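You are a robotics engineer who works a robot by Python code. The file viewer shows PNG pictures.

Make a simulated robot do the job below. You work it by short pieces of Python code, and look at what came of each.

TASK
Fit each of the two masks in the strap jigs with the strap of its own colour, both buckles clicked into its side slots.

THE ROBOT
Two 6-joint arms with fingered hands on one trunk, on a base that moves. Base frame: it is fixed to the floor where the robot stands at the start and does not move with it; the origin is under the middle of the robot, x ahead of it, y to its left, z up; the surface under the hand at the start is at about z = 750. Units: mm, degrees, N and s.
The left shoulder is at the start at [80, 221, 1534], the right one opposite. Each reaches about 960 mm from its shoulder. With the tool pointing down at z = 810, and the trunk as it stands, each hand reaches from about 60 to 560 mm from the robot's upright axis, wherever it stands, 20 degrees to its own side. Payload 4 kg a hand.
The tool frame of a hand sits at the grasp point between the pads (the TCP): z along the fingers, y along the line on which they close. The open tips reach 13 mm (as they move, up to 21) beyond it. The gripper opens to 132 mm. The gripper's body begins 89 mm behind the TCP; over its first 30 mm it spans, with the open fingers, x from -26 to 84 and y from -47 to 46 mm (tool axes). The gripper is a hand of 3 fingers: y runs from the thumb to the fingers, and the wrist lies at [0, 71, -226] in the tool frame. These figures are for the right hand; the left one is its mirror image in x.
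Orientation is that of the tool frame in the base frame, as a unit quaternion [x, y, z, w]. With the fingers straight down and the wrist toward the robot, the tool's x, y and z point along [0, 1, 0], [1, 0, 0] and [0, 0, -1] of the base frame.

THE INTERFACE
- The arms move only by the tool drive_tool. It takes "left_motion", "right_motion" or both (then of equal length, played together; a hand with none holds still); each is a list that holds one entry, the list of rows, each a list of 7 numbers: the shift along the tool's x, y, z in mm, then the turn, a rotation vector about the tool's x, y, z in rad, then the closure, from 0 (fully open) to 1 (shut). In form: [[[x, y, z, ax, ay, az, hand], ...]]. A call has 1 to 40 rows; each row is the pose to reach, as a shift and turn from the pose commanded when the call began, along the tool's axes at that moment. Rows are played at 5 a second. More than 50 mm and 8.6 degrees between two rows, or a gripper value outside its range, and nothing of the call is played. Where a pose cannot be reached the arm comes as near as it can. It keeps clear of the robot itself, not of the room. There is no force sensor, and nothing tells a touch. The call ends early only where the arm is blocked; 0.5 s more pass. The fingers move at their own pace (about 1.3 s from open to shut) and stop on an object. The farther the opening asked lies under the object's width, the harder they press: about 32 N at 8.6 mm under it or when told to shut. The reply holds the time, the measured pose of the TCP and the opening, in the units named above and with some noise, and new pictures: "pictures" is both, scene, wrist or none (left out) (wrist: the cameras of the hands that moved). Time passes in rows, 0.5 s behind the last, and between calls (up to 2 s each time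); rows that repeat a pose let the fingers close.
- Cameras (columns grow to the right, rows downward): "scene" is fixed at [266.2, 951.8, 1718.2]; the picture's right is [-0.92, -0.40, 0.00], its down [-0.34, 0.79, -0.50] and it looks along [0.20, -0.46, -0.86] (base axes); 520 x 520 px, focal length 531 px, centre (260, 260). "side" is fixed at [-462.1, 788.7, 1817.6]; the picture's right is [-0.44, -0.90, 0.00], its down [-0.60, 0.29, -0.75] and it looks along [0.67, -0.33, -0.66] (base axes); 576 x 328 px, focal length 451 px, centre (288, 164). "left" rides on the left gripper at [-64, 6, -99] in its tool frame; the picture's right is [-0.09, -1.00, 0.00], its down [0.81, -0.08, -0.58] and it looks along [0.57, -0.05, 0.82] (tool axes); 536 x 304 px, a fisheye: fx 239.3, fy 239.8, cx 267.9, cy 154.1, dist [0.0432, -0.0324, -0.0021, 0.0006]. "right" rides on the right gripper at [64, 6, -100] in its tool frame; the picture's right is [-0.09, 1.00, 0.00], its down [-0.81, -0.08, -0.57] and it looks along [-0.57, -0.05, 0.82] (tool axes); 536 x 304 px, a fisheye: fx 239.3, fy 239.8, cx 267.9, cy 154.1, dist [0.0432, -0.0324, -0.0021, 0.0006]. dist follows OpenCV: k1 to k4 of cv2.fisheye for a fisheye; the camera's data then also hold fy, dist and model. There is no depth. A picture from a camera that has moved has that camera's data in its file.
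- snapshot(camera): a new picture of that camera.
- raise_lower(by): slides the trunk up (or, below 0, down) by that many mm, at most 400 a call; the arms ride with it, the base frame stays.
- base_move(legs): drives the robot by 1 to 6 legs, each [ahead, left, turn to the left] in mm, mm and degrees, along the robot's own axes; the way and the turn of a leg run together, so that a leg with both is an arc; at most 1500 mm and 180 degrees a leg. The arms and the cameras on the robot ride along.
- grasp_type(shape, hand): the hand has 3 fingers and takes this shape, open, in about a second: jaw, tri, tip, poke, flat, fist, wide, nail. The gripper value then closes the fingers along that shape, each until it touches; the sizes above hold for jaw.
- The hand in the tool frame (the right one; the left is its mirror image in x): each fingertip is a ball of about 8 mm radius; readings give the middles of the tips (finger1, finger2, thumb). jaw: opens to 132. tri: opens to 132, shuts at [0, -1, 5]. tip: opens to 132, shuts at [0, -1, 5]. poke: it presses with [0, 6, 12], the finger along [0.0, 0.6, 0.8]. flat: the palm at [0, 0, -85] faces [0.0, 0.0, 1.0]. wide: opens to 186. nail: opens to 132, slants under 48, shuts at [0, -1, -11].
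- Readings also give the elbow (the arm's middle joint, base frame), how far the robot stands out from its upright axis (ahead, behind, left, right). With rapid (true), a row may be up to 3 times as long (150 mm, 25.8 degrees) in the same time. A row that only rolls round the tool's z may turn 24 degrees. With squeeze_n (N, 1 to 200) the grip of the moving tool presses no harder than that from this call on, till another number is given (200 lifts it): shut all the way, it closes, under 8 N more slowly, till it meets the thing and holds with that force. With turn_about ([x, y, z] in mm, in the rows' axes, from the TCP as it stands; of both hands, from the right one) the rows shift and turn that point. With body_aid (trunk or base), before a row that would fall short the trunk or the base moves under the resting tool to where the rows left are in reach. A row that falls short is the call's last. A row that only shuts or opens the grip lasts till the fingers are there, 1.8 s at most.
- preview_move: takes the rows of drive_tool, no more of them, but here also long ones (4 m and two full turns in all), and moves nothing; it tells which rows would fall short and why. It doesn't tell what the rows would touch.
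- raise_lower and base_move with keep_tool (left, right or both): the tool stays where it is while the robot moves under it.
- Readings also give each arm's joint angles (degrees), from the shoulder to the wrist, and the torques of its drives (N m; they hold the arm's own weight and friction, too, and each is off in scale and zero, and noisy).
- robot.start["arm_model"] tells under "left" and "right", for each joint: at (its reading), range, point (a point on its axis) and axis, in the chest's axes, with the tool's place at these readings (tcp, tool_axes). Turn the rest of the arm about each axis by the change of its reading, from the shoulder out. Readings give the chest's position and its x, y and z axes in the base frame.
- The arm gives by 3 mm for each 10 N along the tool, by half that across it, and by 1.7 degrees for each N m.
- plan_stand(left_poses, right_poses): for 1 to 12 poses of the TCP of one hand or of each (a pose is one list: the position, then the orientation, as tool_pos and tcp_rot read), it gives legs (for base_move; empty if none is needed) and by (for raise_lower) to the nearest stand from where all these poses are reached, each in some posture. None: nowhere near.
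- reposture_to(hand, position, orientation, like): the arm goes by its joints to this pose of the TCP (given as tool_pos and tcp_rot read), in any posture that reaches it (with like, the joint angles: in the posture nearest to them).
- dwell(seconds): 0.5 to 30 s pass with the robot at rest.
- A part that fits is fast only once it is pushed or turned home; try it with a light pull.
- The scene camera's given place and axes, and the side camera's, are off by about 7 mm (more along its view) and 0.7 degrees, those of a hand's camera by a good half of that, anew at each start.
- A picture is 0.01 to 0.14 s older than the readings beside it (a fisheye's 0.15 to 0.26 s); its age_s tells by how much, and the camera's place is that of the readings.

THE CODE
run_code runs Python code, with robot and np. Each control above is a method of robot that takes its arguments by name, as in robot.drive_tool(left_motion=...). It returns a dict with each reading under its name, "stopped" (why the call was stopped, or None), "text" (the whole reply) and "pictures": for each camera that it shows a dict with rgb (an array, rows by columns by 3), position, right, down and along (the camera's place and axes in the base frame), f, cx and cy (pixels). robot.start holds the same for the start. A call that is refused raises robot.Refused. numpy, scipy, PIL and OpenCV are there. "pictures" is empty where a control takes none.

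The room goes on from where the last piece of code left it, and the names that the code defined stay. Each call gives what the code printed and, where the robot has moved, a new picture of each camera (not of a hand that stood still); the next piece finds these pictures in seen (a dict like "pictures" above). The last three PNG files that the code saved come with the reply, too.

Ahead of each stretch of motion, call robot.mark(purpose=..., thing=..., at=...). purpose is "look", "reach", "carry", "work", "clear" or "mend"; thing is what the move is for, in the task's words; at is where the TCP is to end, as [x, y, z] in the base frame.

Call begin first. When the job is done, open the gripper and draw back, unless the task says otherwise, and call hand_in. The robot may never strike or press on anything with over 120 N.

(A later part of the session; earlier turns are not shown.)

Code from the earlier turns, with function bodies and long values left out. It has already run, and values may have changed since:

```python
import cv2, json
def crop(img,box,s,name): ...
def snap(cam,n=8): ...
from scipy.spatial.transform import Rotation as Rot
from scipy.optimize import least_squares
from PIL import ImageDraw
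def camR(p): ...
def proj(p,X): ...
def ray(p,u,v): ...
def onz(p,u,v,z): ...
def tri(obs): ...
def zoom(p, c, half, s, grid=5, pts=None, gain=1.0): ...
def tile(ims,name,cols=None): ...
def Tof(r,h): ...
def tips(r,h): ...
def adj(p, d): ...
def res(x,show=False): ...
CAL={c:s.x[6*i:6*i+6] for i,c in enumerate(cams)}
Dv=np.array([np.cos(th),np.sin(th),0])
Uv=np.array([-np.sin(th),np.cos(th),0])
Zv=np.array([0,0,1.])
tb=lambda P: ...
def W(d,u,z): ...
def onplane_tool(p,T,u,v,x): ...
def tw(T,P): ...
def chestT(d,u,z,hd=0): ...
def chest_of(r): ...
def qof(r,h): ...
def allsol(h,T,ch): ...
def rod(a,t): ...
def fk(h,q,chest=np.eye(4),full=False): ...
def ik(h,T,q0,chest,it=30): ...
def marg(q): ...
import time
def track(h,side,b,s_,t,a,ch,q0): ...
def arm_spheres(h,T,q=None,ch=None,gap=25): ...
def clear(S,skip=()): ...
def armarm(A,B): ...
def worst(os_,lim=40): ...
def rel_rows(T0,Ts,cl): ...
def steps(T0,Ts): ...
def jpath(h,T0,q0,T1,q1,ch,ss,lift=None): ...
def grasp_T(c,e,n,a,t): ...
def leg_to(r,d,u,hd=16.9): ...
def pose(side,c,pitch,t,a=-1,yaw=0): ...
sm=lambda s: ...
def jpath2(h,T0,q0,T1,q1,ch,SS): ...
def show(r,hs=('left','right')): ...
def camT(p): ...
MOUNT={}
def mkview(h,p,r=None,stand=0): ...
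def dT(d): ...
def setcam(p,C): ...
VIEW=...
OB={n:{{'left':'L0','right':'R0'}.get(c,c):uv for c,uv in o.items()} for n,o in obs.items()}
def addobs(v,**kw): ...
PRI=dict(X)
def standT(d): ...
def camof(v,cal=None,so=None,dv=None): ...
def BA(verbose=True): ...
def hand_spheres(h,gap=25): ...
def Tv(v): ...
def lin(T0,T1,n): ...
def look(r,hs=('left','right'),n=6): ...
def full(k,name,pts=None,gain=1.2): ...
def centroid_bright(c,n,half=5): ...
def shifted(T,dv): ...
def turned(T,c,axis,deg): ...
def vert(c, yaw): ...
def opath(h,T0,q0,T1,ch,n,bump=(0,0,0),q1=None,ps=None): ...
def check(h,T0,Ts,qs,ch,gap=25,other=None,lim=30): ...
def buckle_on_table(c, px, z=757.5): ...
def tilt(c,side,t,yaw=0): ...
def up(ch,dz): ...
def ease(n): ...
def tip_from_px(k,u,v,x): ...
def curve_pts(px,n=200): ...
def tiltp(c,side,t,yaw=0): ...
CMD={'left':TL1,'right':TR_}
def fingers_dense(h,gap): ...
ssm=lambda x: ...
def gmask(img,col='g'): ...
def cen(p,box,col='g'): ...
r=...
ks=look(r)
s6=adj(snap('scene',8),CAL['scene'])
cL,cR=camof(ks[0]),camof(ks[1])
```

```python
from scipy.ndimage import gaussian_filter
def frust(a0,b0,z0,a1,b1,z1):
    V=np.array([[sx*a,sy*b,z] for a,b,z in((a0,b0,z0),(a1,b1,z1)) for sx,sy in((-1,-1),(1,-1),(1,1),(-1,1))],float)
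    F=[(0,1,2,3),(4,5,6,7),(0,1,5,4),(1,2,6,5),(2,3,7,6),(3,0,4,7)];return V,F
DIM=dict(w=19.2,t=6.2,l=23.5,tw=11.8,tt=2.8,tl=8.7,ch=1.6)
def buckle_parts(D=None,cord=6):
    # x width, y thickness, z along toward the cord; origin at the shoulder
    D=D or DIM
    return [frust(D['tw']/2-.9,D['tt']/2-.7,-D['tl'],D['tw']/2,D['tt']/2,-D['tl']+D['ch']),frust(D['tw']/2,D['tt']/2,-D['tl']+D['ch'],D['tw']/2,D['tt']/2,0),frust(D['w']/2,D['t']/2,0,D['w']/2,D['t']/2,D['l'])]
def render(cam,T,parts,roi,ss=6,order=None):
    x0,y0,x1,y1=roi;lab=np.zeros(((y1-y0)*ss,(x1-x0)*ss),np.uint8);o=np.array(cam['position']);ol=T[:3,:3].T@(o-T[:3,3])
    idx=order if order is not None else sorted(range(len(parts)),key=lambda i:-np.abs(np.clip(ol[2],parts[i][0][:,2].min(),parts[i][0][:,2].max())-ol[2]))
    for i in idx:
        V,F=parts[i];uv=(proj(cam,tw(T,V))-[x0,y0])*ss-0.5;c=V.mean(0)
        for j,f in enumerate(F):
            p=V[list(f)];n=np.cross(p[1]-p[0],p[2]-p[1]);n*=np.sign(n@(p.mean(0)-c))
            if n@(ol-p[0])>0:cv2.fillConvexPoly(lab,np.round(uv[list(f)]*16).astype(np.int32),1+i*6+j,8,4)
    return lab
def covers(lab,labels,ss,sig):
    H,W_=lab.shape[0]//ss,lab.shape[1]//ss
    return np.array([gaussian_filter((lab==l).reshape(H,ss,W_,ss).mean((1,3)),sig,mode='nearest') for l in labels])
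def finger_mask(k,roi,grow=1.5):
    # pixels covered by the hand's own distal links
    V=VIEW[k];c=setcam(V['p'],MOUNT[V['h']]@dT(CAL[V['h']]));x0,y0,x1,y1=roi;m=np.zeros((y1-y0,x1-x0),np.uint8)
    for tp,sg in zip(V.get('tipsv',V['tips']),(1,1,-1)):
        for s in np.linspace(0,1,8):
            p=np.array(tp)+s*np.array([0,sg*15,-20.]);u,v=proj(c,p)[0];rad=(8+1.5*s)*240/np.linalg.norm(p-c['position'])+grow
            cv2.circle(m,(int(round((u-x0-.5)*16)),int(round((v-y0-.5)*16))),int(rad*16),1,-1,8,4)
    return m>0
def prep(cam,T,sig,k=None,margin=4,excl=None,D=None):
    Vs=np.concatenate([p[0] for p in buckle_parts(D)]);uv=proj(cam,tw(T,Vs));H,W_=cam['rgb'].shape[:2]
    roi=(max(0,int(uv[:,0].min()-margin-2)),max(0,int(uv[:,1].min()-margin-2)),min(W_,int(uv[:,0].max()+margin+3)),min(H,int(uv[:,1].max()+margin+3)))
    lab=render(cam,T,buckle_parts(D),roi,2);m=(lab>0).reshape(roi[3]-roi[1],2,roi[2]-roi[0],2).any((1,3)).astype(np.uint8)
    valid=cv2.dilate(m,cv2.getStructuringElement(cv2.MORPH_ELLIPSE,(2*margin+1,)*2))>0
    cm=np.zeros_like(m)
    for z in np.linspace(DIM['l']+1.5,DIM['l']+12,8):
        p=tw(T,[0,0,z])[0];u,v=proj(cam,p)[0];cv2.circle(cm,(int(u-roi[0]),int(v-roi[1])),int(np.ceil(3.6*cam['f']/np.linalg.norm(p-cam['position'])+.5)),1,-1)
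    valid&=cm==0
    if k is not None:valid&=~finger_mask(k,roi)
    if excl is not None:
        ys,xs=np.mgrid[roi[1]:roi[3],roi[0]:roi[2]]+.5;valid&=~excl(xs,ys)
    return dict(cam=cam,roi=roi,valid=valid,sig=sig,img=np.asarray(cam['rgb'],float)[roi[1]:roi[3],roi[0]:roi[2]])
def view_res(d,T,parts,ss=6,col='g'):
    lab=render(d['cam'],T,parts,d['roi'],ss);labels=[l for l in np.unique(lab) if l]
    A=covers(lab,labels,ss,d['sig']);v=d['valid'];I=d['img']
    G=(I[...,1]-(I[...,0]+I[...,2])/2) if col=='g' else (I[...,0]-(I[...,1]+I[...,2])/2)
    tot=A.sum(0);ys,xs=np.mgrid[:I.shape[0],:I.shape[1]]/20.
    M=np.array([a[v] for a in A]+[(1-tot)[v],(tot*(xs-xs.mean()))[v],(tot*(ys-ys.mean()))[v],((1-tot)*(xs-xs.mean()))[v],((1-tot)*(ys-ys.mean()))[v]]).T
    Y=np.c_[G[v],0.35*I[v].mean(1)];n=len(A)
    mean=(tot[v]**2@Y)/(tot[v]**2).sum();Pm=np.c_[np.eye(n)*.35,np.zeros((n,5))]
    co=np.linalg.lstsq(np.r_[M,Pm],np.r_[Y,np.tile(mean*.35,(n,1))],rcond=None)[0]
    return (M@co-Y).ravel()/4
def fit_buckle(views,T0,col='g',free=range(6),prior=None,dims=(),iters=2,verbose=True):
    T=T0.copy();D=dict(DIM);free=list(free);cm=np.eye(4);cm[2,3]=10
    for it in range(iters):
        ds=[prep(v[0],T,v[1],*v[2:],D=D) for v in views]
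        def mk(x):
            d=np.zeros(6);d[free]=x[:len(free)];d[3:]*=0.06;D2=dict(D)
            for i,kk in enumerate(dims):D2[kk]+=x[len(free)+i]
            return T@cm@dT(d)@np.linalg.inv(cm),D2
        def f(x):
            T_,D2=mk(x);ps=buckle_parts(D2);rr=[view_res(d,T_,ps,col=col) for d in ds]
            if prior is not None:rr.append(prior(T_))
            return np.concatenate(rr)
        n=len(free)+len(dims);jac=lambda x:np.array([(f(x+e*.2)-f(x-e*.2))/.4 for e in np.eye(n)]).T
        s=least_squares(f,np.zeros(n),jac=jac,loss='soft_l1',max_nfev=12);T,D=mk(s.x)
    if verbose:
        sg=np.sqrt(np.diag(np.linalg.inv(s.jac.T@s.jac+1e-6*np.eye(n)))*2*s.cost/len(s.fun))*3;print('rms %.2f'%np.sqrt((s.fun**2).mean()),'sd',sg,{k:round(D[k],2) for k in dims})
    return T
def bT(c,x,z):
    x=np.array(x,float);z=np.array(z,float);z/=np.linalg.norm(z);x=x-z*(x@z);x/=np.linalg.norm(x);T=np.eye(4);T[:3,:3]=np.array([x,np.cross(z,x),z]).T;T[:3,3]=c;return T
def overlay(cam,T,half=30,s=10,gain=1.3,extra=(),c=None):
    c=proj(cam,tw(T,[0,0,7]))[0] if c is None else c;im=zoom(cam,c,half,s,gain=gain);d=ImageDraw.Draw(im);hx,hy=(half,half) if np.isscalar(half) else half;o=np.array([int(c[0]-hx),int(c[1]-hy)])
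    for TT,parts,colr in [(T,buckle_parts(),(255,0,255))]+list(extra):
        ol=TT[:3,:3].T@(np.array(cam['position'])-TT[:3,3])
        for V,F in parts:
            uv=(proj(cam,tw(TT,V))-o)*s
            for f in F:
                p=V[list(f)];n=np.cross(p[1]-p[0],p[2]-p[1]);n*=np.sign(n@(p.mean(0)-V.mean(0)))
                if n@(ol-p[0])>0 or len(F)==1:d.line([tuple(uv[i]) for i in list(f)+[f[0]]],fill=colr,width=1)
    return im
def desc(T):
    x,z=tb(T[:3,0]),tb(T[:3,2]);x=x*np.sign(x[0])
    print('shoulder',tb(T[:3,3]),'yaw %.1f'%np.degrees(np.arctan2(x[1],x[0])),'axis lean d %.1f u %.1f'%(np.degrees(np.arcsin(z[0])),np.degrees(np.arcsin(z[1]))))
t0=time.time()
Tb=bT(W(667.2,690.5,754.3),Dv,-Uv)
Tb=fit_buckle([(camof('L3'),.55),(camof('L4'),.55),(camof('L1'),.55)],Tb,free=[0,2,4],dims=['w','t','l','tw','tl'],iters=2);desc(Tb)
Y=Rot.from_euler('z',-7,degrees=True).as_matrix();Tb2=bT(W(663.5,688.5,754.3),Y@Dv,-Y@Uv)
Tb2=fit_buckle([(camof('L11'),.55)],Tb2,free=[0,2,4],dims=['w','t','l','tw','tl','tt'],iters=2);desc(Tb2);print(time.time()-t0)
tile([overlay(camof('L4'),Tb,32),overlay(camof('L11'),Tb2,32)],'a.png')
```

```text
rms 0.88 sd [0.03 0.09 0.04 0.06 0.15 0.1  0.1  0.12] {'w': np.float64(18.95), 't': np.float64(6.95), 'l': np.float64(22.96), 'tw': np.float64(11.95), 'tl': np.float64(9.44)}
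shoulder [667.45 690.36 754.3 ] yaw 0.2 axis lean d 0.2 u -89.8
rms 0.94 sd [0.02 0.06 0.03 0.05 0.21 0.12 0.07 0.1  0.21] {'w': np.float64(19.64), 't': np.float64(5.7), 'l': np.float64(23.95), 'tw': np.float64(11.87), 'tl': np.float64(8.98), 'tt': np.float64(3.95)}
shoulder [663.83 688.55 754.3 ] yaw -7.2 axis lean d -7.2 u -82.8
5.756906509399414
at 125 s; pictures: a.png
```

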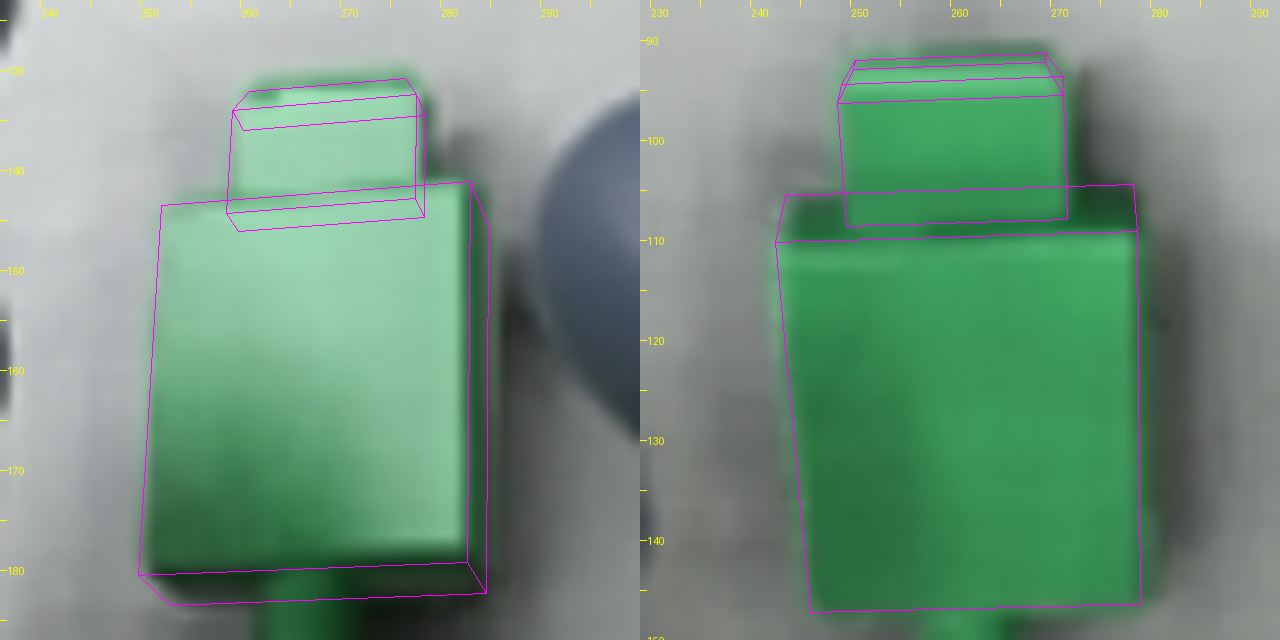

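View /workdir/runs/start0/b.png

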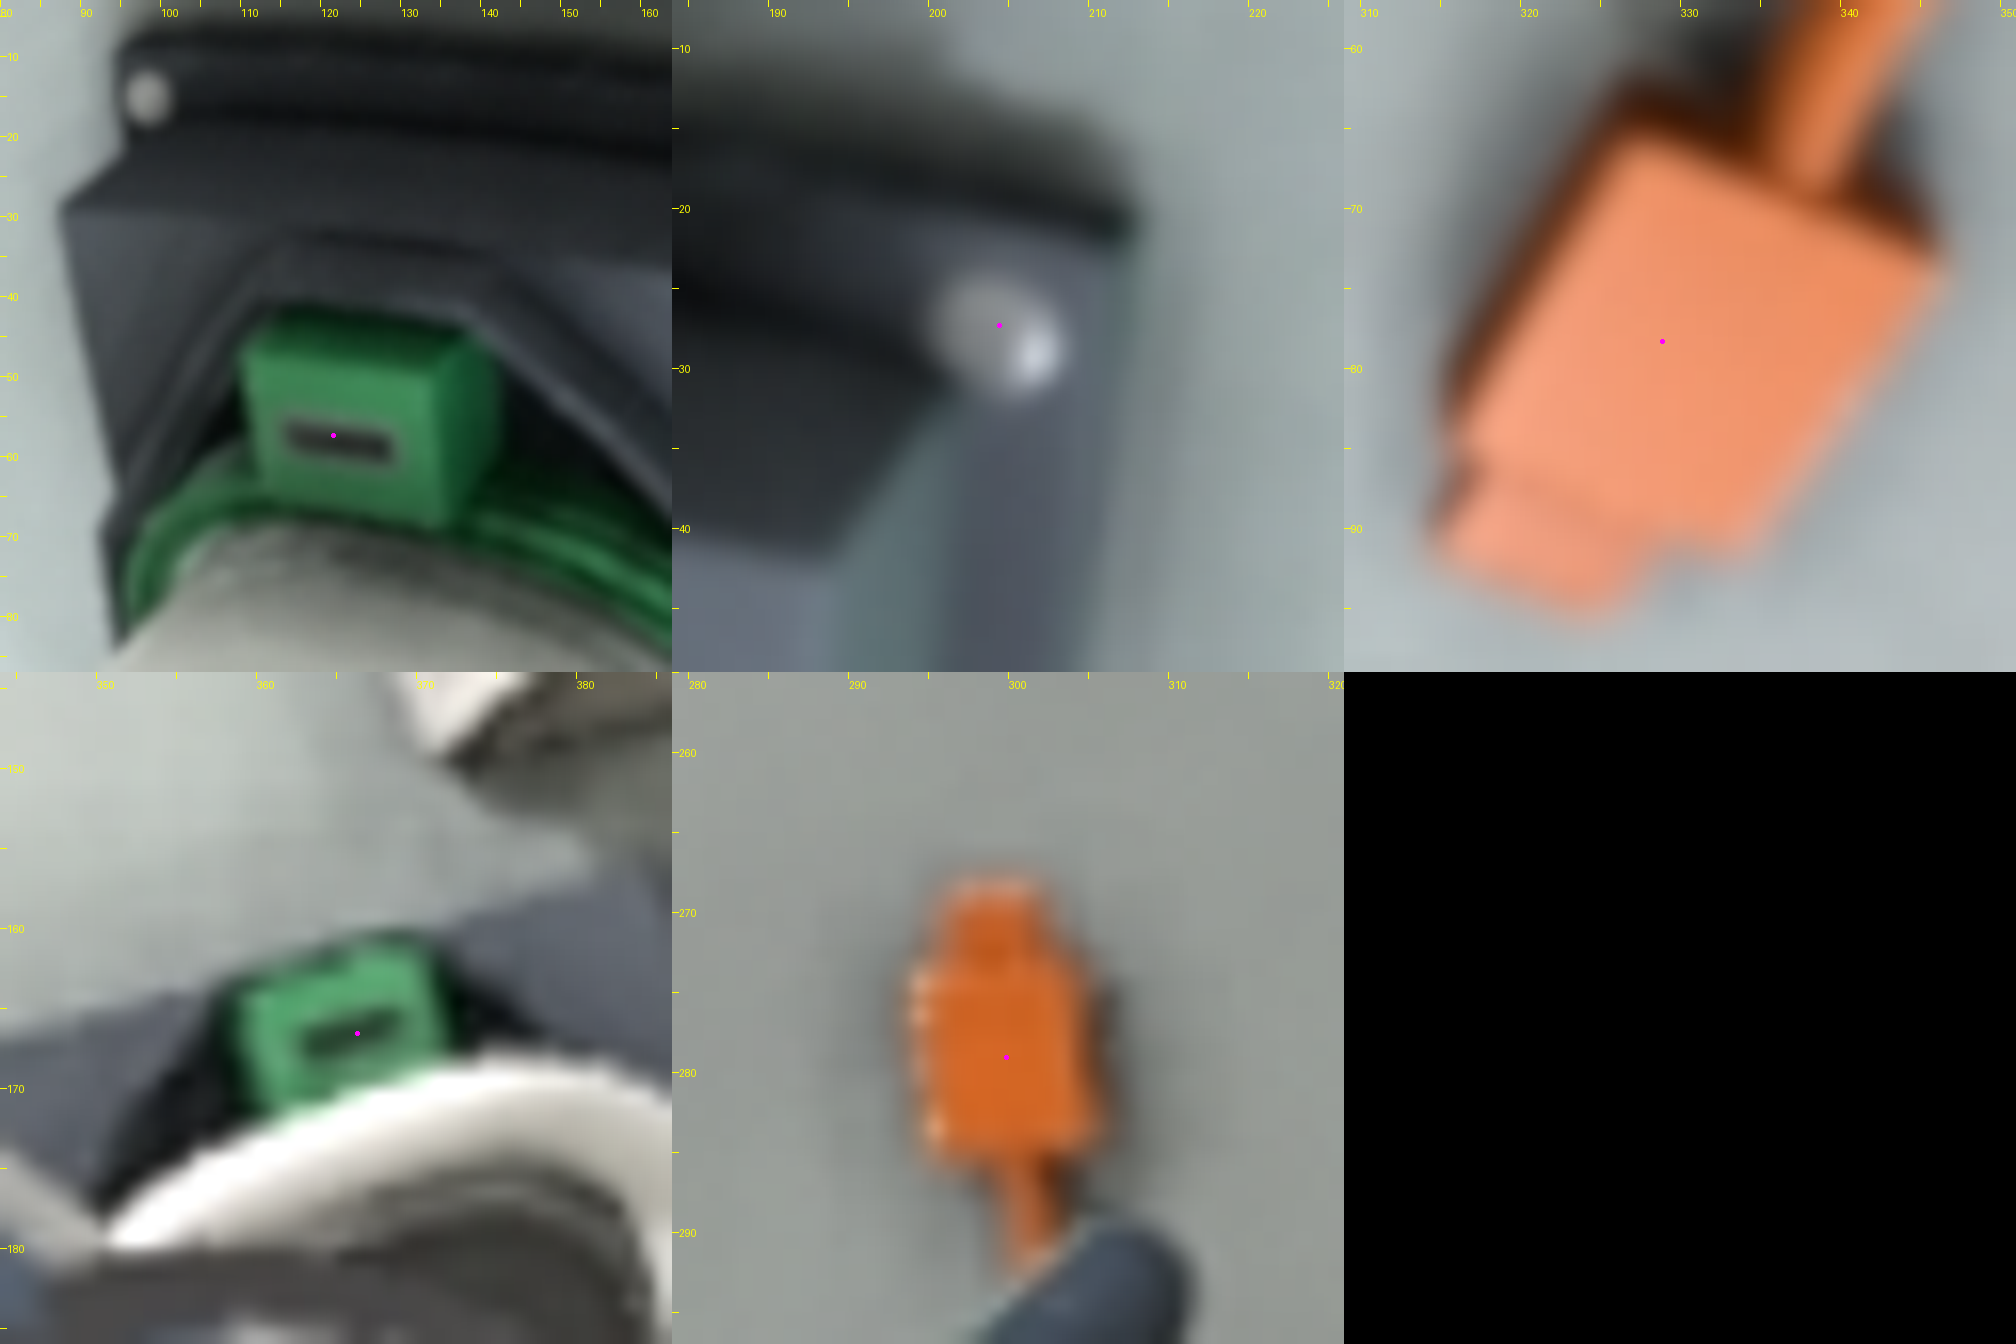

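```python
DIM.update(w=19.25,t=6.4,l=23.4,tw=11.9,tl=9.2,tt=3.4)
addobs('R22',gRs=(122.4,58.3),sc_gRf=(204.3,27.9),oLb=(330.5,78.8));addobs('L22',gLs=(366,166.6),oLb=(299.9,279.2))
def BA2(verbose=True):
    global VIEW
    allv=VIEW;used={v for o in OB.values() for v in o};VIEW={k:v for k,v in allv.items() if k in used}
    try:BA(verbose)
    finally:VIEW=allv
BA2()
cL,cR=camof('L22'),camof('R22');s6=adj(s6 if False else snap('scene',8),CAL['scene'])
Pc,e=tri([(cR,221.5,203),(cL,320.5,228),(s6,233,184.3)]);print(tb(Pc),e)
Y=Rot.from_euler('z',-15,degrees=True).as_matrix();Tb=bT(Pc-[0,0,11.5],Y@Dv,Zv)
Tb=fit_buckle([(cR,.9),(s6,.6),(cL,.55,None,3,lambda x,y:(x>325.5)|(y<226-0.0*x))],Tb,iters=3);desc(Tb)
tile([overlay(cR,Tb,30),overlay(cL,Tb,15,20),overlay(s6,Tb,15,20)],'a.png')
```

```text
scene rms 0.54 [('corner', [0.2, 2.5])]
side rms 0.34 [('cornerB', [1.1, -0.1])]
R0 rms 0.43 [('cornerB', [0.6, -1.0])]
L0 rms 0.11 []
R3 rms 0.24 []
R2 rms 0.17 []
R22 rms 0.19 []
L22 rms 0.07 []
R1 rms 0.19 []
L1 rms 0.14 []
L3 rms 0.09 []
L2 rms 0.21 []
L4 rms 0.13 []
tips left [[-0.5, -0.3], [0.1, 1.1], [-2.3, 0.7], [-0.3, -0.4], [-0.3, 0.3], [1.8, 1.1], [1.2, -1.1], [0.6, -0.4], [-0.0, 0.1]]
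tips right [[0.1, -0.4], [0.1, 1.0], [1.1, 0.4], [0.1, -1.2], [-0.4, 0.2], [-0.0, 0.3]]
scene [-2.89 -4.5   5.27] [0.18 0.01 0.12]
side [ 0.99  0.06 -0.61] [ 0.13  0.34 -0.16]
left [ 2.43 -2.93  0.84] [-0.42 -0.03  0.03]
right [ 2.38 -0.62  3.39] [ 0.35 -0.08 -0.18]
stand 0 [0. 0. 0.] [0. 0. 0.]
stand 1 [-0.44  1.09  0.13] [ 0.   -0.    0.05]
stand 2 [ 0.42  1.64 -0.06] [ 0.   -0.   -0.14]
{'oRb': [578.4, -283.8, 757.9], 'oLb': [600.2, 72.7, 757.9], 'gRb': [667.8, 323.3, 757.9], 'gLb': [667.4, 678.8, 757.8], 'oLs': [770.2, 7.1, 793.5], 'gLs': [770.0, 251.9, 793.5], 'sc_oLf': [713.5, 25.8, 756.9], 'pA': [753.6, 752.6, 756.1], 'pE': [614.5, 743.0, 753.4], 'gRs': [770.3, 75.1, 793.5]}
[666.29 154.06 854.78] [[0.9, 0.6], [0.6, 0.2], [0.0, 0.2]]
rms 0.45 sd [0.07 0.13 0.08 0.12 0.07 0.17] {}
shoulder [666.91 153.25 843.61] yaw -22.2 axis lean d 0.7 u 0.5
at 125 s; pictures: a.png
```

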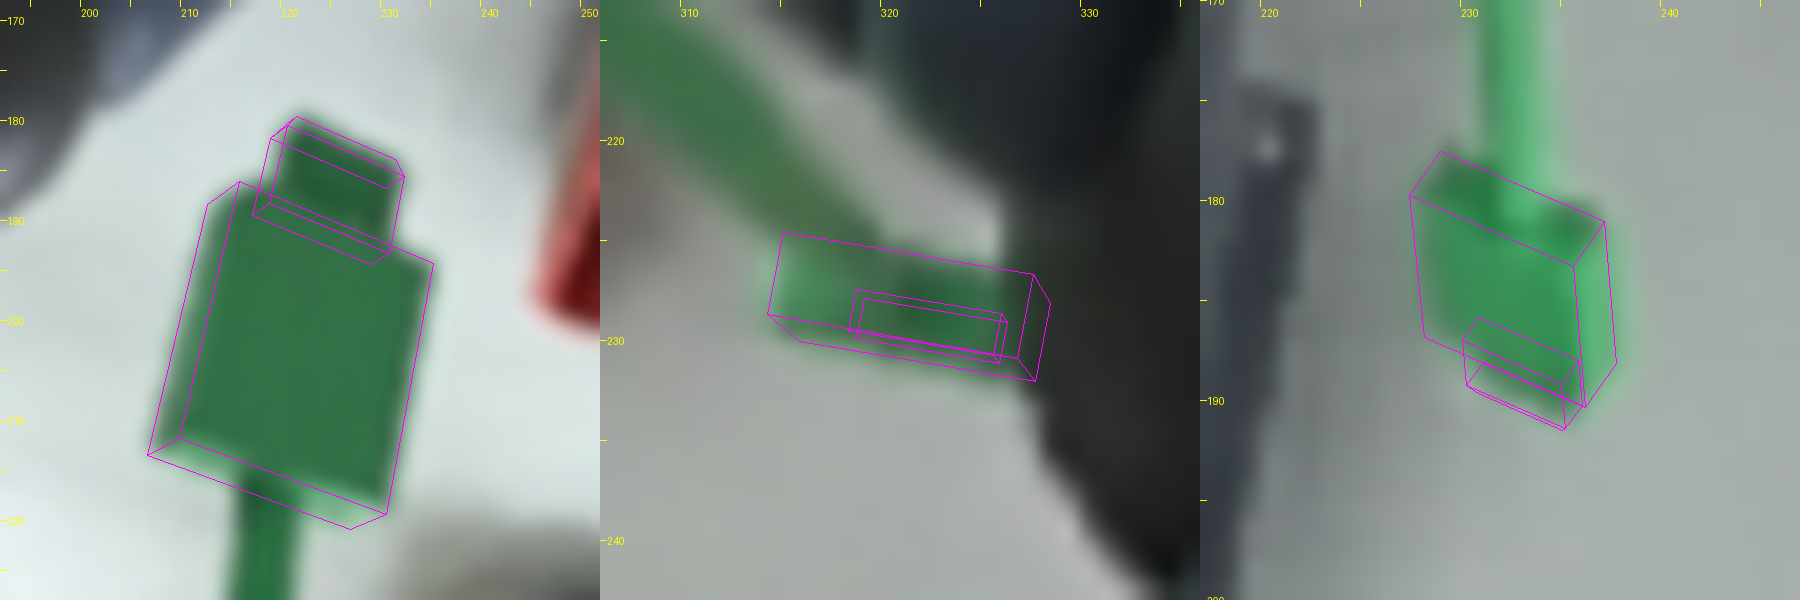

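```python
ch=chest_of(r);qL,qR=qof(r,'left'),qof(r,'right');TL_=Tv('L22');cg=tw(TL_,[0,0,0])[0]
out=[]
for du in(-120,-80,-40,0):
  for dd in(-60,0):
   for dz in(-30,0,30):
    for psi in(0,10,20,30):
      qr,e=ik('right',pose(-1,W(667+dd,153+du,858+dz),90,70,-1,-22+psi),[0,10,90,30,-60,160],ch,40)
      if e>1 or marg(qr)<3:continue
      for lean in(0,10,20):
        for tl_ in(0,15):
          T=turned(turned(turned(TL_,cg,Dv,tl_),cg,Uv,lean),cg,Zv,psi);T=shifted(T,(dd,du,dz));ql,e=ik('left',T,qL,ch,40)
          if e<1:out.append((round(min(marg(qr),marg(ql)),1),du,dd,dz,psi,lean,tl_,qr.round(0),ql.round(0)))
out.sort(key=lambda a:-a[0])
for o in out[:16]:print(o)
print('no lean');
for o in [o for o in out if o[5]==0 and o[6]==0][:5]:print(o)
```

```text
(np.float64(-3.1), -40, -60, -30, 20, 20, 15, array([ -9.,  -4.,  96.,  27., -49., 167.]), array([ -45.,   53.,   38.,  -45., -118.,  175.]))
(np.float64(-5.2), -80, -60, 30, 20, 20, 15, array([ -3.,  -5., 107.,  29., -61., 166.]), array([ -48.,   62.,   29.,  -45., -120.,  176.]))
(np.float64(-5.5), -40, -60, -30, 20, 20, 0, array([ -9.,  -4.,  96.,  27., -49., 167.]), array([ -43.,   48.,   55.,  -38., -120.,  178.]))
(np.float64(-6.1), -40, -60, -30, 20, 10, 15, array([ -9.,  -4.,  96.,  27., -49., 167.]), array([ -47.,   50.,   41.,  -53., -117.,  178.]))
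(np.float64(-6.4), -80, -60, 30, 20, 10, 15, array([ -3.,  -5., 107.,  29., -61., 166.]), array([ -49.,   59.,   34.,  -53., -120.,  178.]))
(np.float64(-7.3), -80, -60, 30, 20, 10, 0, array([ -3.,  -5., 107.,  29., -61., 166.]), array([ -47.,   54.,   54.,  -47., -122.,  179.]))
(np.float64(-7.4), 0, 0, 30, 30, 20, 0, array([-11.,   9.,  92.,  31., -60., 164.]), array([ -34.,   59.,   44.,  -37., -121.,  179.]))
(np.float64(-7.6), -40, -60, -30, 20, 10, 0, array([ -9.,  -4.,  96.,  27., -49., 167.]), array([ -45.,   45.,   60.,  -46., -118.,  180.]))
(np.float64(-7.7), -40, 0, 0, 20, 20, 0, array([ -8.,   5.,  91.,  27., -53., 168.]), array([ -39.,   61.,   35.,  -36., -112.,  180.]))
(np.float64(-7.7), 0, -60, -30, 30, 10, 15, array([-13.,  -0.,  92.,  32., -52., 160.]), array([ -41.,   48.,   45.,  -52., -122.,  180.]))
(np.float64(-7.9), 0, -60, 0, 30, 0, 15, array([-13.,  -0.,  97.,  30., -56., 164.]), array([ -43.,   47.,   51.,  -62., -123.,  178.]))
(np.float64(-8.1), 0, -60, -30, 30, 20, 15, array([-13.,  -0.,  92.,  32., -52., 160.]), array([ -40.,   50.,   43.,  -44., -123.,  176.]))
(np.float64(-8.5), 0, -60, 0, 30, 0, 0, array([-13.,  -0.,  97.,  30., -56., 164.]), array([ -42.,   43.,   68.,  -56., -122.,  180.]))
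(np.float64(-8.6), -80, -60, 30, 20, 20, 0, array([ -3.,  -5., 107.,  29., -61., 166.]), array([ -45.,   56.,   49.,  -38., -124.,  178.]))
(np.float64(-8.6), 0, 0, 30, 30, 10, 0, array([-11.,   9.,  92.,  31., -60., 164.]), array([ -36.,   56.,   49.,  -46., -119.,  181.]))
(np.float64(-9.0), -40, -60, 0, 30, 20, 15, array([ -7.,  -2.,  99.,  34., -59., 158.]), array([ -42.,   58.,   32.,  -42., -123.,  181.]))
no lean
(np.float64(-8.5), 0, -60, 0, 30, 0, 0, array([-13.,  -0.,  97.,  30., -56., 164.]), array([ -42.,   43.,   68.,  -56., -122.,  180.]))
(np.float64(-9.2), -80, -60, 30, 20, 0, 0, array([ -3.,  -5., 107.,  29., -61., 166.]), array([ -49.,   51.,   57.,  -55., -119.,  181.]))
(np.float64(-9.4), 0, -60, 30, 30, 0, 0, array([-13.,  -0., 102.,  29., -60., 167.]), array([ -42.,   44.,   70.,  -59., -124.,  177.]))
(np.float64(-10.3), -40, -60, -30, 20, 0, 0, array([ -9.,  -4.,  96.,  27., -49., 167.]), array([ -47.,   43.,   63.,  -54., -116.,  182.]))
(np.float64(-10.5), 0, 0, 30, 30, 0, 0, array([-11.,   9.,  92.,  31., -60., 164.]), array([ -38.,   53.,   53.,  -54., -117.,  183.]))
at 125 s; pictures: none, as the robot has not moved
```

```python
out=[];t0=time.time()
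for du in(-40,0,40):
  for dd in(-80,-20):
   for dz in(-160,-110,-60):
    for psi in(10,20,30):
      best=None
      for t in(62,):
        qr,e=ik('right',pose(-1,W(667+dd,153+du,858+dz),90,t,-1,-22+psi),[0,10,70,30,-50,160],ch,40)
      if e>1 or marg(qr)<5:continue
      for lean in(0,15,30,45):
        for tl_ in(-20,0,20):
          T=turned(turned(turned(TL_,cg,Dv,tl_),cg,Uv,lean),cg,Zv,psi);T=shifted(T,(dd,du,dz));ql,e=ik('left',T,qL,ch,40)
          if e<1:out.append((round(min(marg(qr),marg(ql)),1),du,dd,dz,psi,lean,tl_,qr.round(0),ql.round(0)))
out.sort(key=lambda a:-a[0])
for o in out[:14]:print(o)
print(time.time()-t0)
c_=W(667,153,858)
for t in(55,62,70):
  for lean in(-8,0,8):print(t,lean,ik('right',turned(pose(-1,c_,90,t,-1,-22),c_,Uv,lean),[0,10,70,30,-50,160],ch,40)[0].round(0))
```

```text
(np.float64(3.5), 0, -80, -110, 20, 45, 20, array([-12.,  -4.,  79.,  47., -33., 153.]), array([ -42.,   54.,   20.,  -29., -111.,  168.]))
(np.float64(2.9), 0, -80, -160, 10, 45, 0, array([-15.,  -3.,  69.,  47., -17., 157.]), array([ -39.,   45.,   37.,  -20., -108.,  169.]))
(np.float64(2.6), 40, -20, -60, 20, 45, 20, array([-16.,   5.,  79.,  36., -36., 167.]), array([ -36.,   58.,   21.,  -33., -112.,  160.]))
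(np.float64(2.2), 40, -80, -160, 20, 45, 20, array([-18.,   2.,  64.,  57., -22., 144.]), array([ -39.,   53.,   12.,  -29., -103.,  170.]))
(np.float64(1.7), 40, -20, -160, 10, 30, 0, array([-19.,   9.,  55.,  48., -14., 158.]), array([ -35.,   44.,   41.,  -31., -101.,  170.]))
(np.float64(1.7), 40, -20, -60, 20, 30, 20, array([-16.,   5.,  79.,  36., -36., 167.]), array([ -37.,   51.,   34.,  -44., -113.,  164.]))
(np.float64(1.5), -40, -80, -110, 10, 45, 0, array([ -8.,  -8.,  83.,  41., -29., 161.]), array([ -42.,   50.,   35.,  -19., -113.,  171.]))
(np.float64(1.5), 40, -20, -60, 20, 15, 20, array([-16.,   5.,  79.,  36., -36., 167.]), array([ -39.,   47.,   40.,  -54., -111.,  170.]))
(np.float64(0.5), 40, -20, -160, 10, 45, -20, array([-19.,   9.,  55.,  48., -14., 158.]), array([ -27.,   49.,   37.,   -9., -103.,  172.]))
(np.float64(0.2), -40, -80, -110, 10, 30, 20, array([ -8.,  -8.,  83.,  41., -29., 161.]), array([ -49.,   51.,   25.,  -41., -107.,  172.]))
(np.float64(-0.2), 40, -80, -160, 20, 45, 0, array([-18.,   2.,  64.,  57., -22., 144.]), array([ -33.,   42.,   43.,  -19., -112.,  172.]))
(np.float64(-0.4), 40, -20, -110, 20, 45, 0, array([-16.,   7.,  67.,  46., -29., 155.]), array([ -30.,   60.,   16.,  -19., -103.,  172.]))
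(np.float64(-0.5), 0, -80, -160, 10, 30, 20, array([-15.,  -3.,  69.,  47., -17., 157.]), array([ -46.,   46.,   26.,  -41., -103.,  172.]))
(np.float64(-0.8), 40, -80, -110, 20, 15, 20, array([-18.,  -2.,  78.,  41., -28., 161.]), array([ -43.,   37.,   51.,  -53., -114.,  173.]))
2.586545705795288
55 -8 [-14.  -5.  93.  22. -22. 191.]
55 0 [-13.  -2.  93.  18. -33. 197.]
55 8 [-12.   2.  92.  17. -42. 201.]
62 -8 [-17.  -4.  95.   5. -29. 203.]
62 0 [-15.  -0.  94.   7. -39. 203.]
62 8 [-14.   4.  92.   9. -48. 204.]
70 -8 [-20.  -1.  96.  -7. -37. 211.]
70 0 [-19.   2.  94.  -2. -47. 208.]
70 8 [-17.   7.  91.   1. -55. 206.]
at 125 s; pictures: none, as the robot has not moved
```

```python
for psi in(-70,-90,-110,-130):
    T=turned(TL_,cg,Zv,psi);q=qL
    for f in np.linspace(.1,1,10):q,e=ik('left',turned(TL_,cg,Zv,psi*f),q,ch,40)
    Tr=pose(-1,W(667,153,858),90,70,-1,158+psi);qr=qR
    for f in np.linspace(.1,1,10):qr,e2=ik('right',pose(-1,W(667,53+100*f,858),90,70,-1,(158+psi)*f),qr,ch,40)
    A,B=arm_spheres('left',T,q,ch,0),arm_spheres('right',Tr,qr,ch,25)
    print(psi,q.round(0),round(e,1),qr.round(0),round(e2,1),round(armarm(A,B)),worst([clear(B)],60))
```

```text
-70 [-39.   8. 124. -10. -82. 101.] 0.0 [-13.  41.  37.  45. -99.  90.] 0.1 13 {'maskG': (20.8, 0)}
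-90 [-29.   4. 129.  14. -83.  80.] 0.0 [-10.  31.  53.  50. -91. 107.] 0.0 63 {'maskG': (26.4, 0)}
-110 [-18.   5. 128.  36. -93.  59.] 0.0 [ -9.  23.  67.  49. -80. 123.] 0.0 88 {'maskG': (33.7, 10)}
-130 [  -9.   10.  122.   53. -106.   43.] 0.0 [ -9.  15.  78.  44. -68. 139.] 0.0 89 {'maskG': (29.6, 10)}
at 125 s; pictures: none, as the robot has not moved
```

```python
ch_=W(667,153.3,1130);n=22;ss=ease(n);psi=-115
TsL=[turned(CMD['left'],ch_,Zv,psi*s) for s in ss]
Y=Rot.from_euler('z',43,degrees=True).as_matrix();TR1=pose(-1,W(667,153.3,858)-45*(Y@Uv),90,70,-1,43)
TR_=Tv('R22');TsR,qsR=opath('right',TR_,qR,TR1,ch,n)
q=qL;qsL=[]
for T in TsL:q,e=ik('left',T,q,ch);qsL.append(q)
SA=check('left',CMD['left'],TsL,np.array(qsL),ch,0);SB=check('right',TR_,TsR,qsR,ch,33,lim=40);print([round(armarm(a,b)) for a,b in zip(SA,SB)])
line=np.array([np.r_[W(667,153.3,z),3] for z in np.arange(835,1100,10)]);print('to strap',min(round(armarm(b,line)) for b in SB))
rowsL,rowsR=rel_rows(CMD['left'],TsL,1),rel_rows(TR_,TsR,.74)
pv=robot.preview_move(left_motion=[rowsL],right_motion=[rowsR]);print(pv['text'])
if 'every row' in pv['text'] and min(armarm(a,b) for a,b in zip(SA,SB))>30:
    robot.mark(purpose='reach',thing='hanging buckle of the green strap',at=W(667,153,862).round().tolist())
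    r=robot.drive_tool(left_motion=[rowsL],right_motion=[rowsR],pictures='none');CMD={'left':TsL[-1],'right':TR1};show(r)
    r=robot.dwell(seconds=25);ks=look(r);full(ks[1],'a.png');full(ks[0],'b.png')
```

```text
left steps [2.3 7.4] joint margin 11.7 j7max 160.0 {} 
right steps [5.1 2.8] joint margin 12.9 j7max 159.0 {'maskG': (10.8, 0)} 
[95, 92, 87, 84, 81, 76, 72, 70, 72, 77, 81, 81, 82, 86, 91, 94, 95, 98, 100, 100, 100, 100]
to strap 37
every row is in reach
left fingertips at the last pose, as now bent (base frame): [[622.0, 330.0, 1140.0], [612.0, 343.0, 1122.0], [614.0, 333.0, 1130.0]]
right fingertips at the last pose, as now bent (base frame): [[645.0, 290.0, 848.0], [623.0, 293.0, 856.0], [643.0, 341.0, 860.0]]
t 130.5 stopped None chest [ 113.26  167.09 1436.2 ]
left tcp [ 684.2   142.24 1132.3 ] gap 0.1 tips [[-12.1, 1.5, 5.8], [11.7, 3.2, 4.5], [-0.7, -2.1, 3.7]] q [-19.2   8.3 124.1  38.  -93.8  56.3] tq [ 0.01 12.76  6.54  0.55  0.96 -0.25]
right tcp [703.97 115.13 860.4 ] gap 33.2 tips [[11.8, 25.2, 6.1], [-12.1, 25.3, 5.8], [-0.4, -25.9, 4.5]] q [ -4.7  24.9  63.6  49.6 -78.9 122. ] tq [ 0.47 17.69  7.9   0.56  0.04 -0.06]
views ['L23', 'R23']
at 156 s; pictures: scene, right, left, side, a.png, b.png
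```

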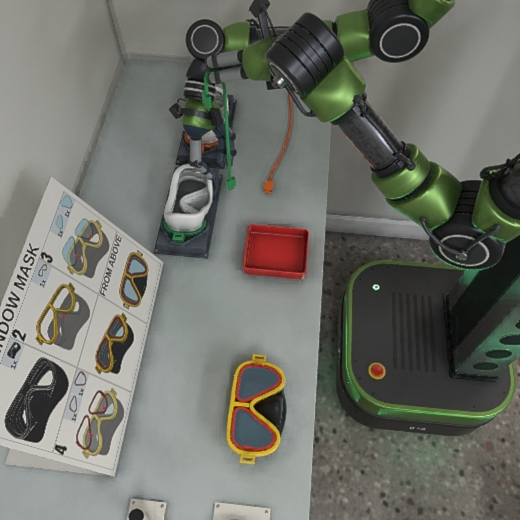

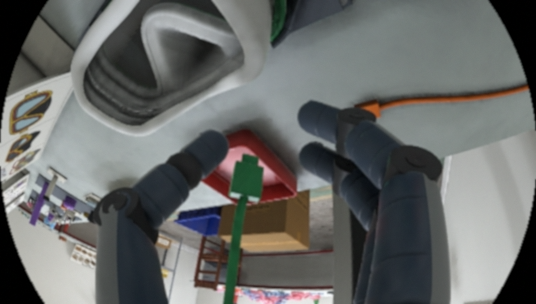

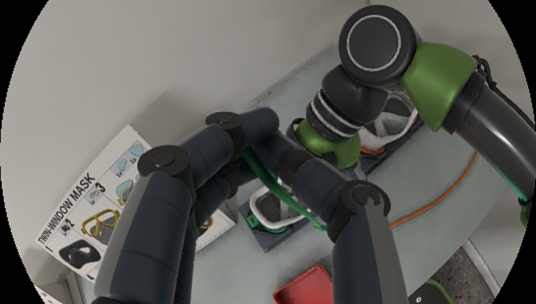

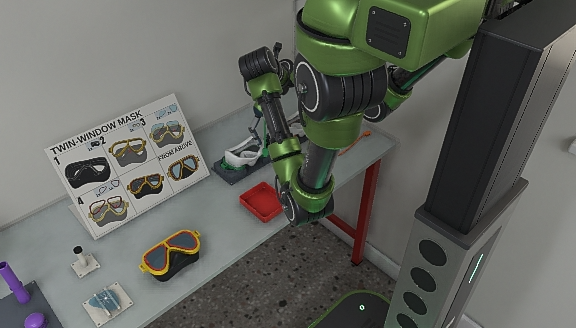

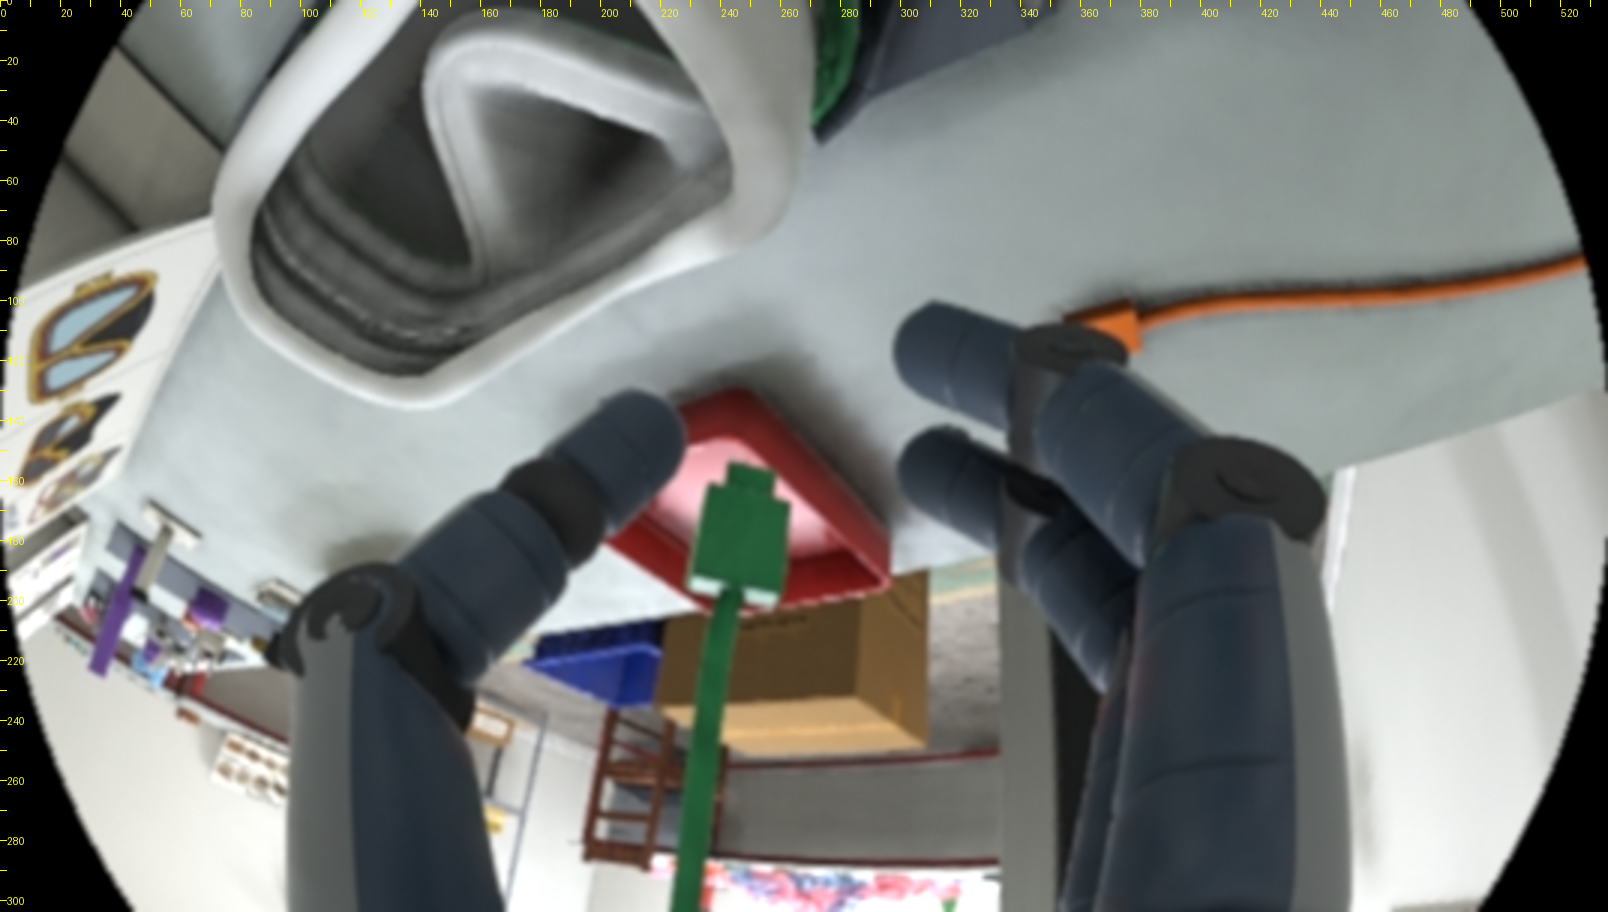

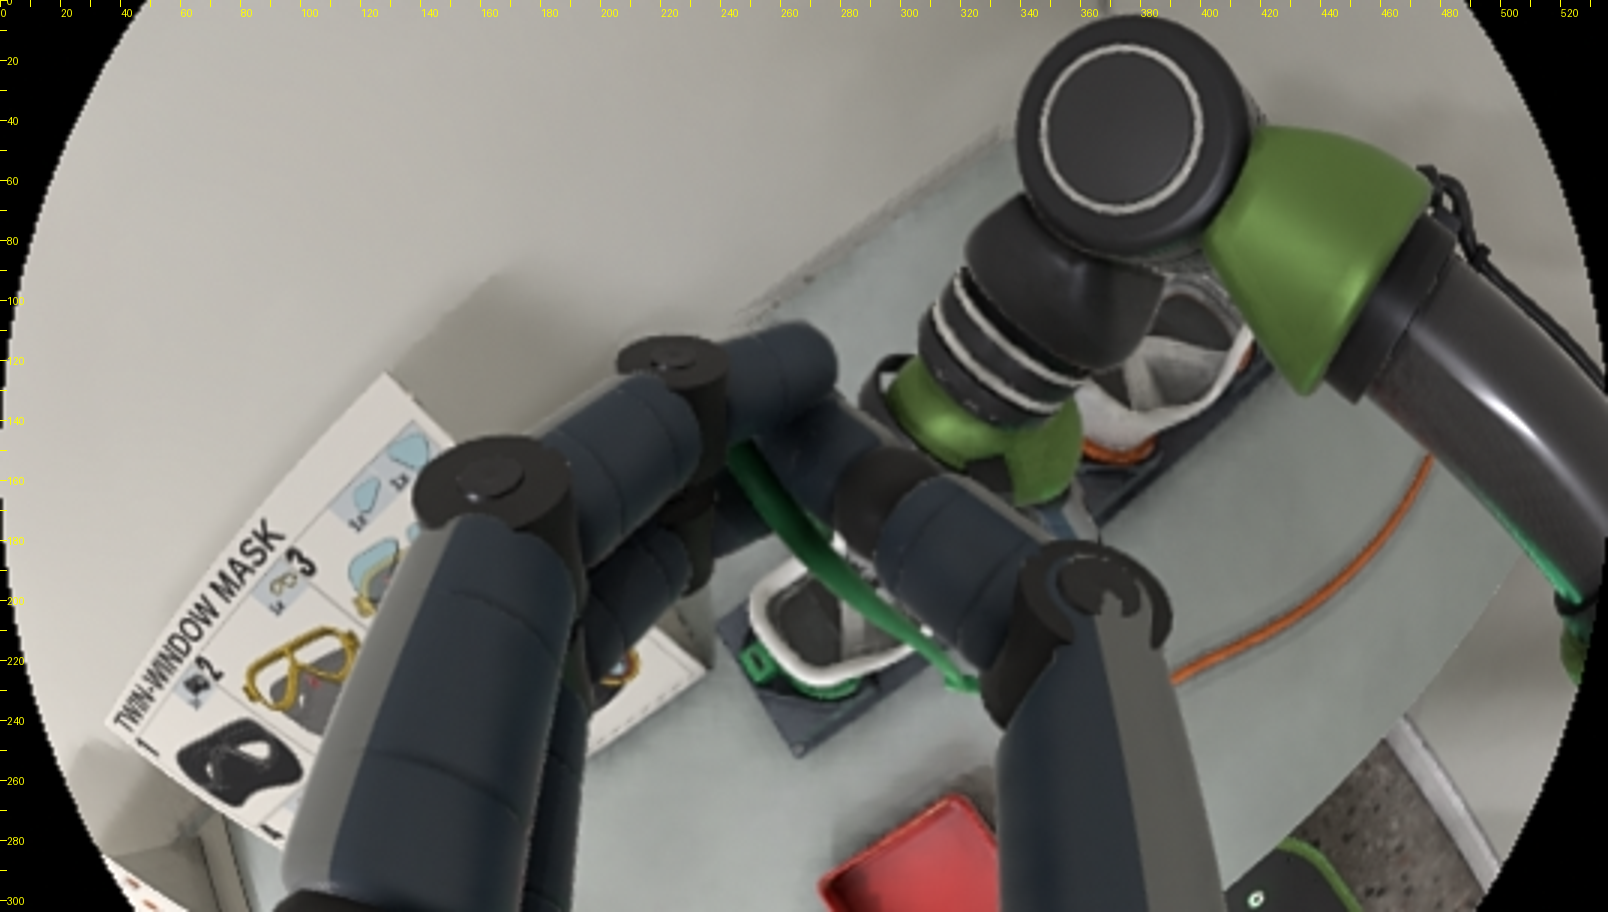

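```python
cL,cR=camof('L23'),camof('R23');s7=adj(snap('scene',8),CAL['scene'])
Pc,e=tri([(cR,246.3,181.5),(cL,321,228.3),(s7,231.7,183.8)]);print(tb(Pc),e)
Tb=bT(Pc-[0,0,11.5],Y@Dv,Zv)
T_a=fit_buckle([(cR,.9),(s7,.6),(cL,.55,None,3,lambda x,y:(x>325.5)|(y<226))],Tb,iters=3);desc(T_a)
T_b=fit_buckle([(cR,.9)],T_a,iters=2,free=[0,1,2,5]);desc(T_b)
tile([overlay(cR,T_a,30),overlay(cL,T_a,15,20),overlay(s7,T_a,15,20)],'a.png')
```

```text
[670.49 152.79 853.91] [[-0.1, 0.8], [0.8, 0.2], [-0.6, 0.3]]
rms 1.53 sd [0.08 0.27 0.18 0.15 0.08 0.24] {}
shoulder [671.33 152.08 842.29] yaw 38.5 axis lean d -0.0 u -1.6
rms 1.67 sd [0.14 0.5  0.28 0.24] {}
shoulder [671.73 151.77 842.56] yaw 38.4 axis lean d -0.0 u -1.6
at 156 s; pictures: a.png
```

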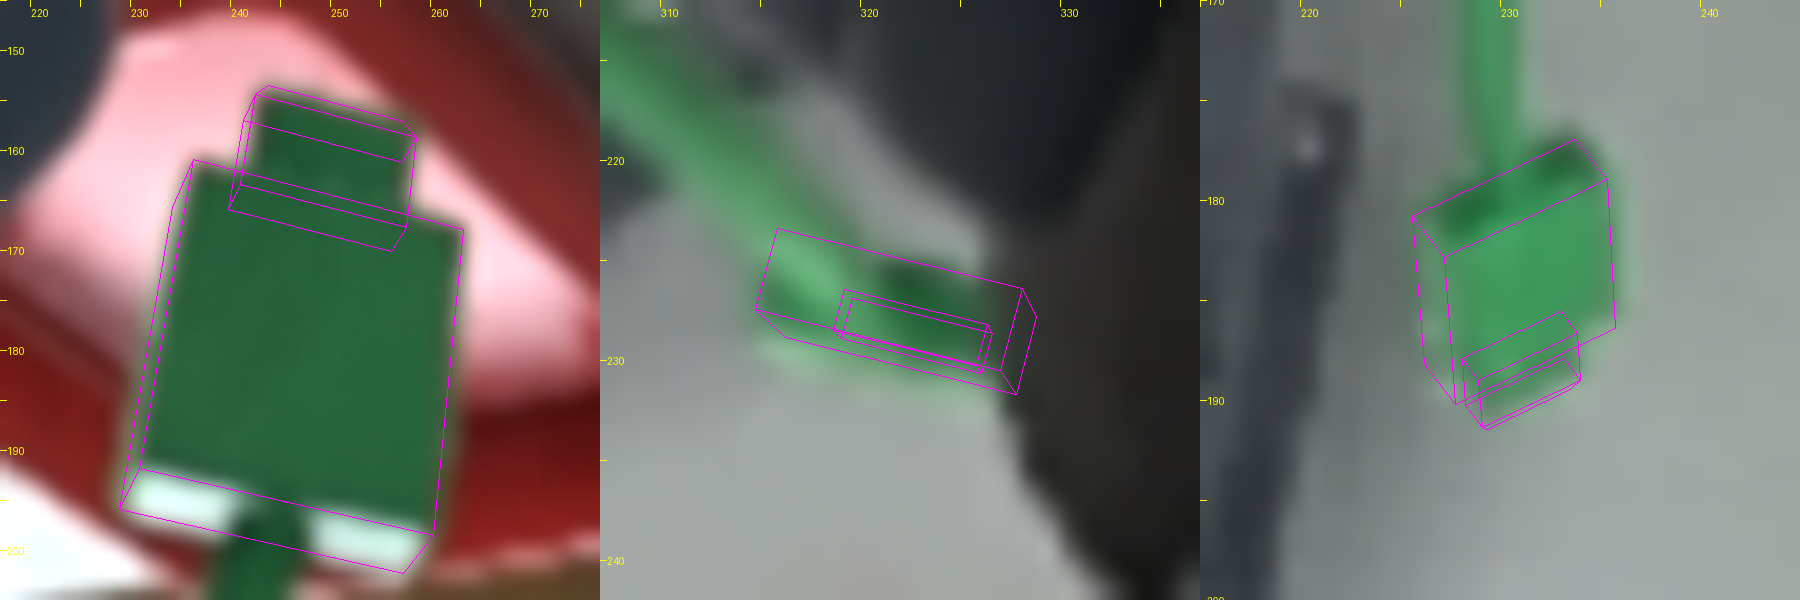

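```python
PINCH={'right':(np.array([-12,16.2,5.4]),np.array([0,-16.9,4.3])),'left':(np.array([12,16.2,5.4]),np.array([0,-16.9,4.3]))}
def pinch_pose(h,Tb,near,t=70,along=13.0):
    """tool pose that pinches buckle Tb on its edges; 'near' picks the side"""
    f,th_=PINCH[h];a=(f-th_)/np.linalg.norm(f-th_);z=np.array([0,0,1.]);z=z-a*(a@z);z/=np.linalg.norm(z)
    A=Tb[:3,0]*np.sign(Tb[:3,0]@near[:3,1]);n=Tb[:3,1]*np.sign(Tb[:3,1]@-near[:3,2]);tt=np.radians(t)
    Z=-np.sin(tt)*Tb[:3,2]-np.cos(tt)*n
    T=np.eye(4);T[:3,:3]=np.array([A,Z,np.cross(A,Z)]).T@np.array([a,z,np.cross(a,z)])
    T[:3,3]=tw(Tb,[0,0,along])[0]-T[:3,:3]@((f+th_)/2);return T
def delta_cmd(h,k,Twant):
    """command that moves the measured pose of view k to Twant"""
    return CMD[h]@np.linalg.inv(Tv(k))@Twant
Tb=T_a.copy();Tb[:3,:3]=bT(Tb[:3,3],Tb[:3,0],Zv)[:3,:3]
TP=pinch_pose('right',Tb,Tv('R23'));print(np.degrees(Rot.from_matrix(Tv('R23')[:3,:3].T@TP[:3,:3]).as_rotvec()),tb(TP[:3,3]-Tv('R23')[:3,3]),ik('right',TP,qof(r,'right'),ch)[0])
T1=delta_cmd('right','R23',TP);Ts=lin(CMD['right'],T1,6)
robot.mark(purpose='reach',thing='hanging buckle of the green strap',at=TP[:3,3].round().tolist())
r=robot.drive_tool(right_motion=[rel_rows(CMD['right'],Ts,.74)],pictures='none');CMD['right']=T1;show(r,['right'])
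k,=look(r,['right']);cR=camof(k)
T_c=fit_buckle([(cR,.9,k)],Tb,iters=2,free=[0,1,2,5]);desc(T_c)
def inhand(k,Tb,h):
    Bt=np.linalg.inv(Tb)@Tv(k);print('tips in buckle frame (x across, y thickness, z along):',tw(Bt,VIEW[k].get('tipsv',VIEW[k]['tips'])).round(1).tolist(),'at contact',tw(Bt,np.array(PINCH[h])).round(1).tolist())
inhand(k,T_c,'right');inhand(k,Tb,'right')
tile([overlay(cR,T_c,(70,45),7),overlay(cR,Tb,(70,45),7)],'a.png')
```

```text
[-0.03  0.06  5.5 ] [-27.65  31.58  -2.68] [ -9.14  20.61  70.04  46.15 -74.3  131.7 ]
t 157.2 stopped None chest [ 113.01  167.27 1436.2 ]
right tcp [676.57 147.07 857.5 ] gap 33.2 tips [[11.8, 25.2, 6.1], [-12.1, 25.3, 5.8], [-0.4, -25.9, 4.5]] q [ -8.9  19.5  71.8  46.5 -74.6 131.2] tq [-0.87 15.3   7.99  0.49  0.28  0.06]
views ['R24']
rms 1.77 sd [0.09 0.37 0.27 0.2 ] {}
shoulder [672.43 152.43 842.59] yaw 40.9 axis lean d 0.0 u 0.0
tips in buckle frame (x across, y thickness, z along): [[-18.8, -23.1, 3.4], [-26.2, -1.8, 11.5], [26.1, 2.2, 13.9]] at contact [[-17.5, 0.6, 12.7], [17.7, -0.8, 13.1]]
tips in buckle frame (x across, y thickness, z along): [[-16.7, -24.2, 3.7], [-25.0, -3.3, 11.8], [27.1, 2.9, 14.2]] at contact [[-16.5, -0.5, 13.0], [18.8, -0.5, 13.4]]
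at 157 s; pictures: scene, right, side, a.png
```

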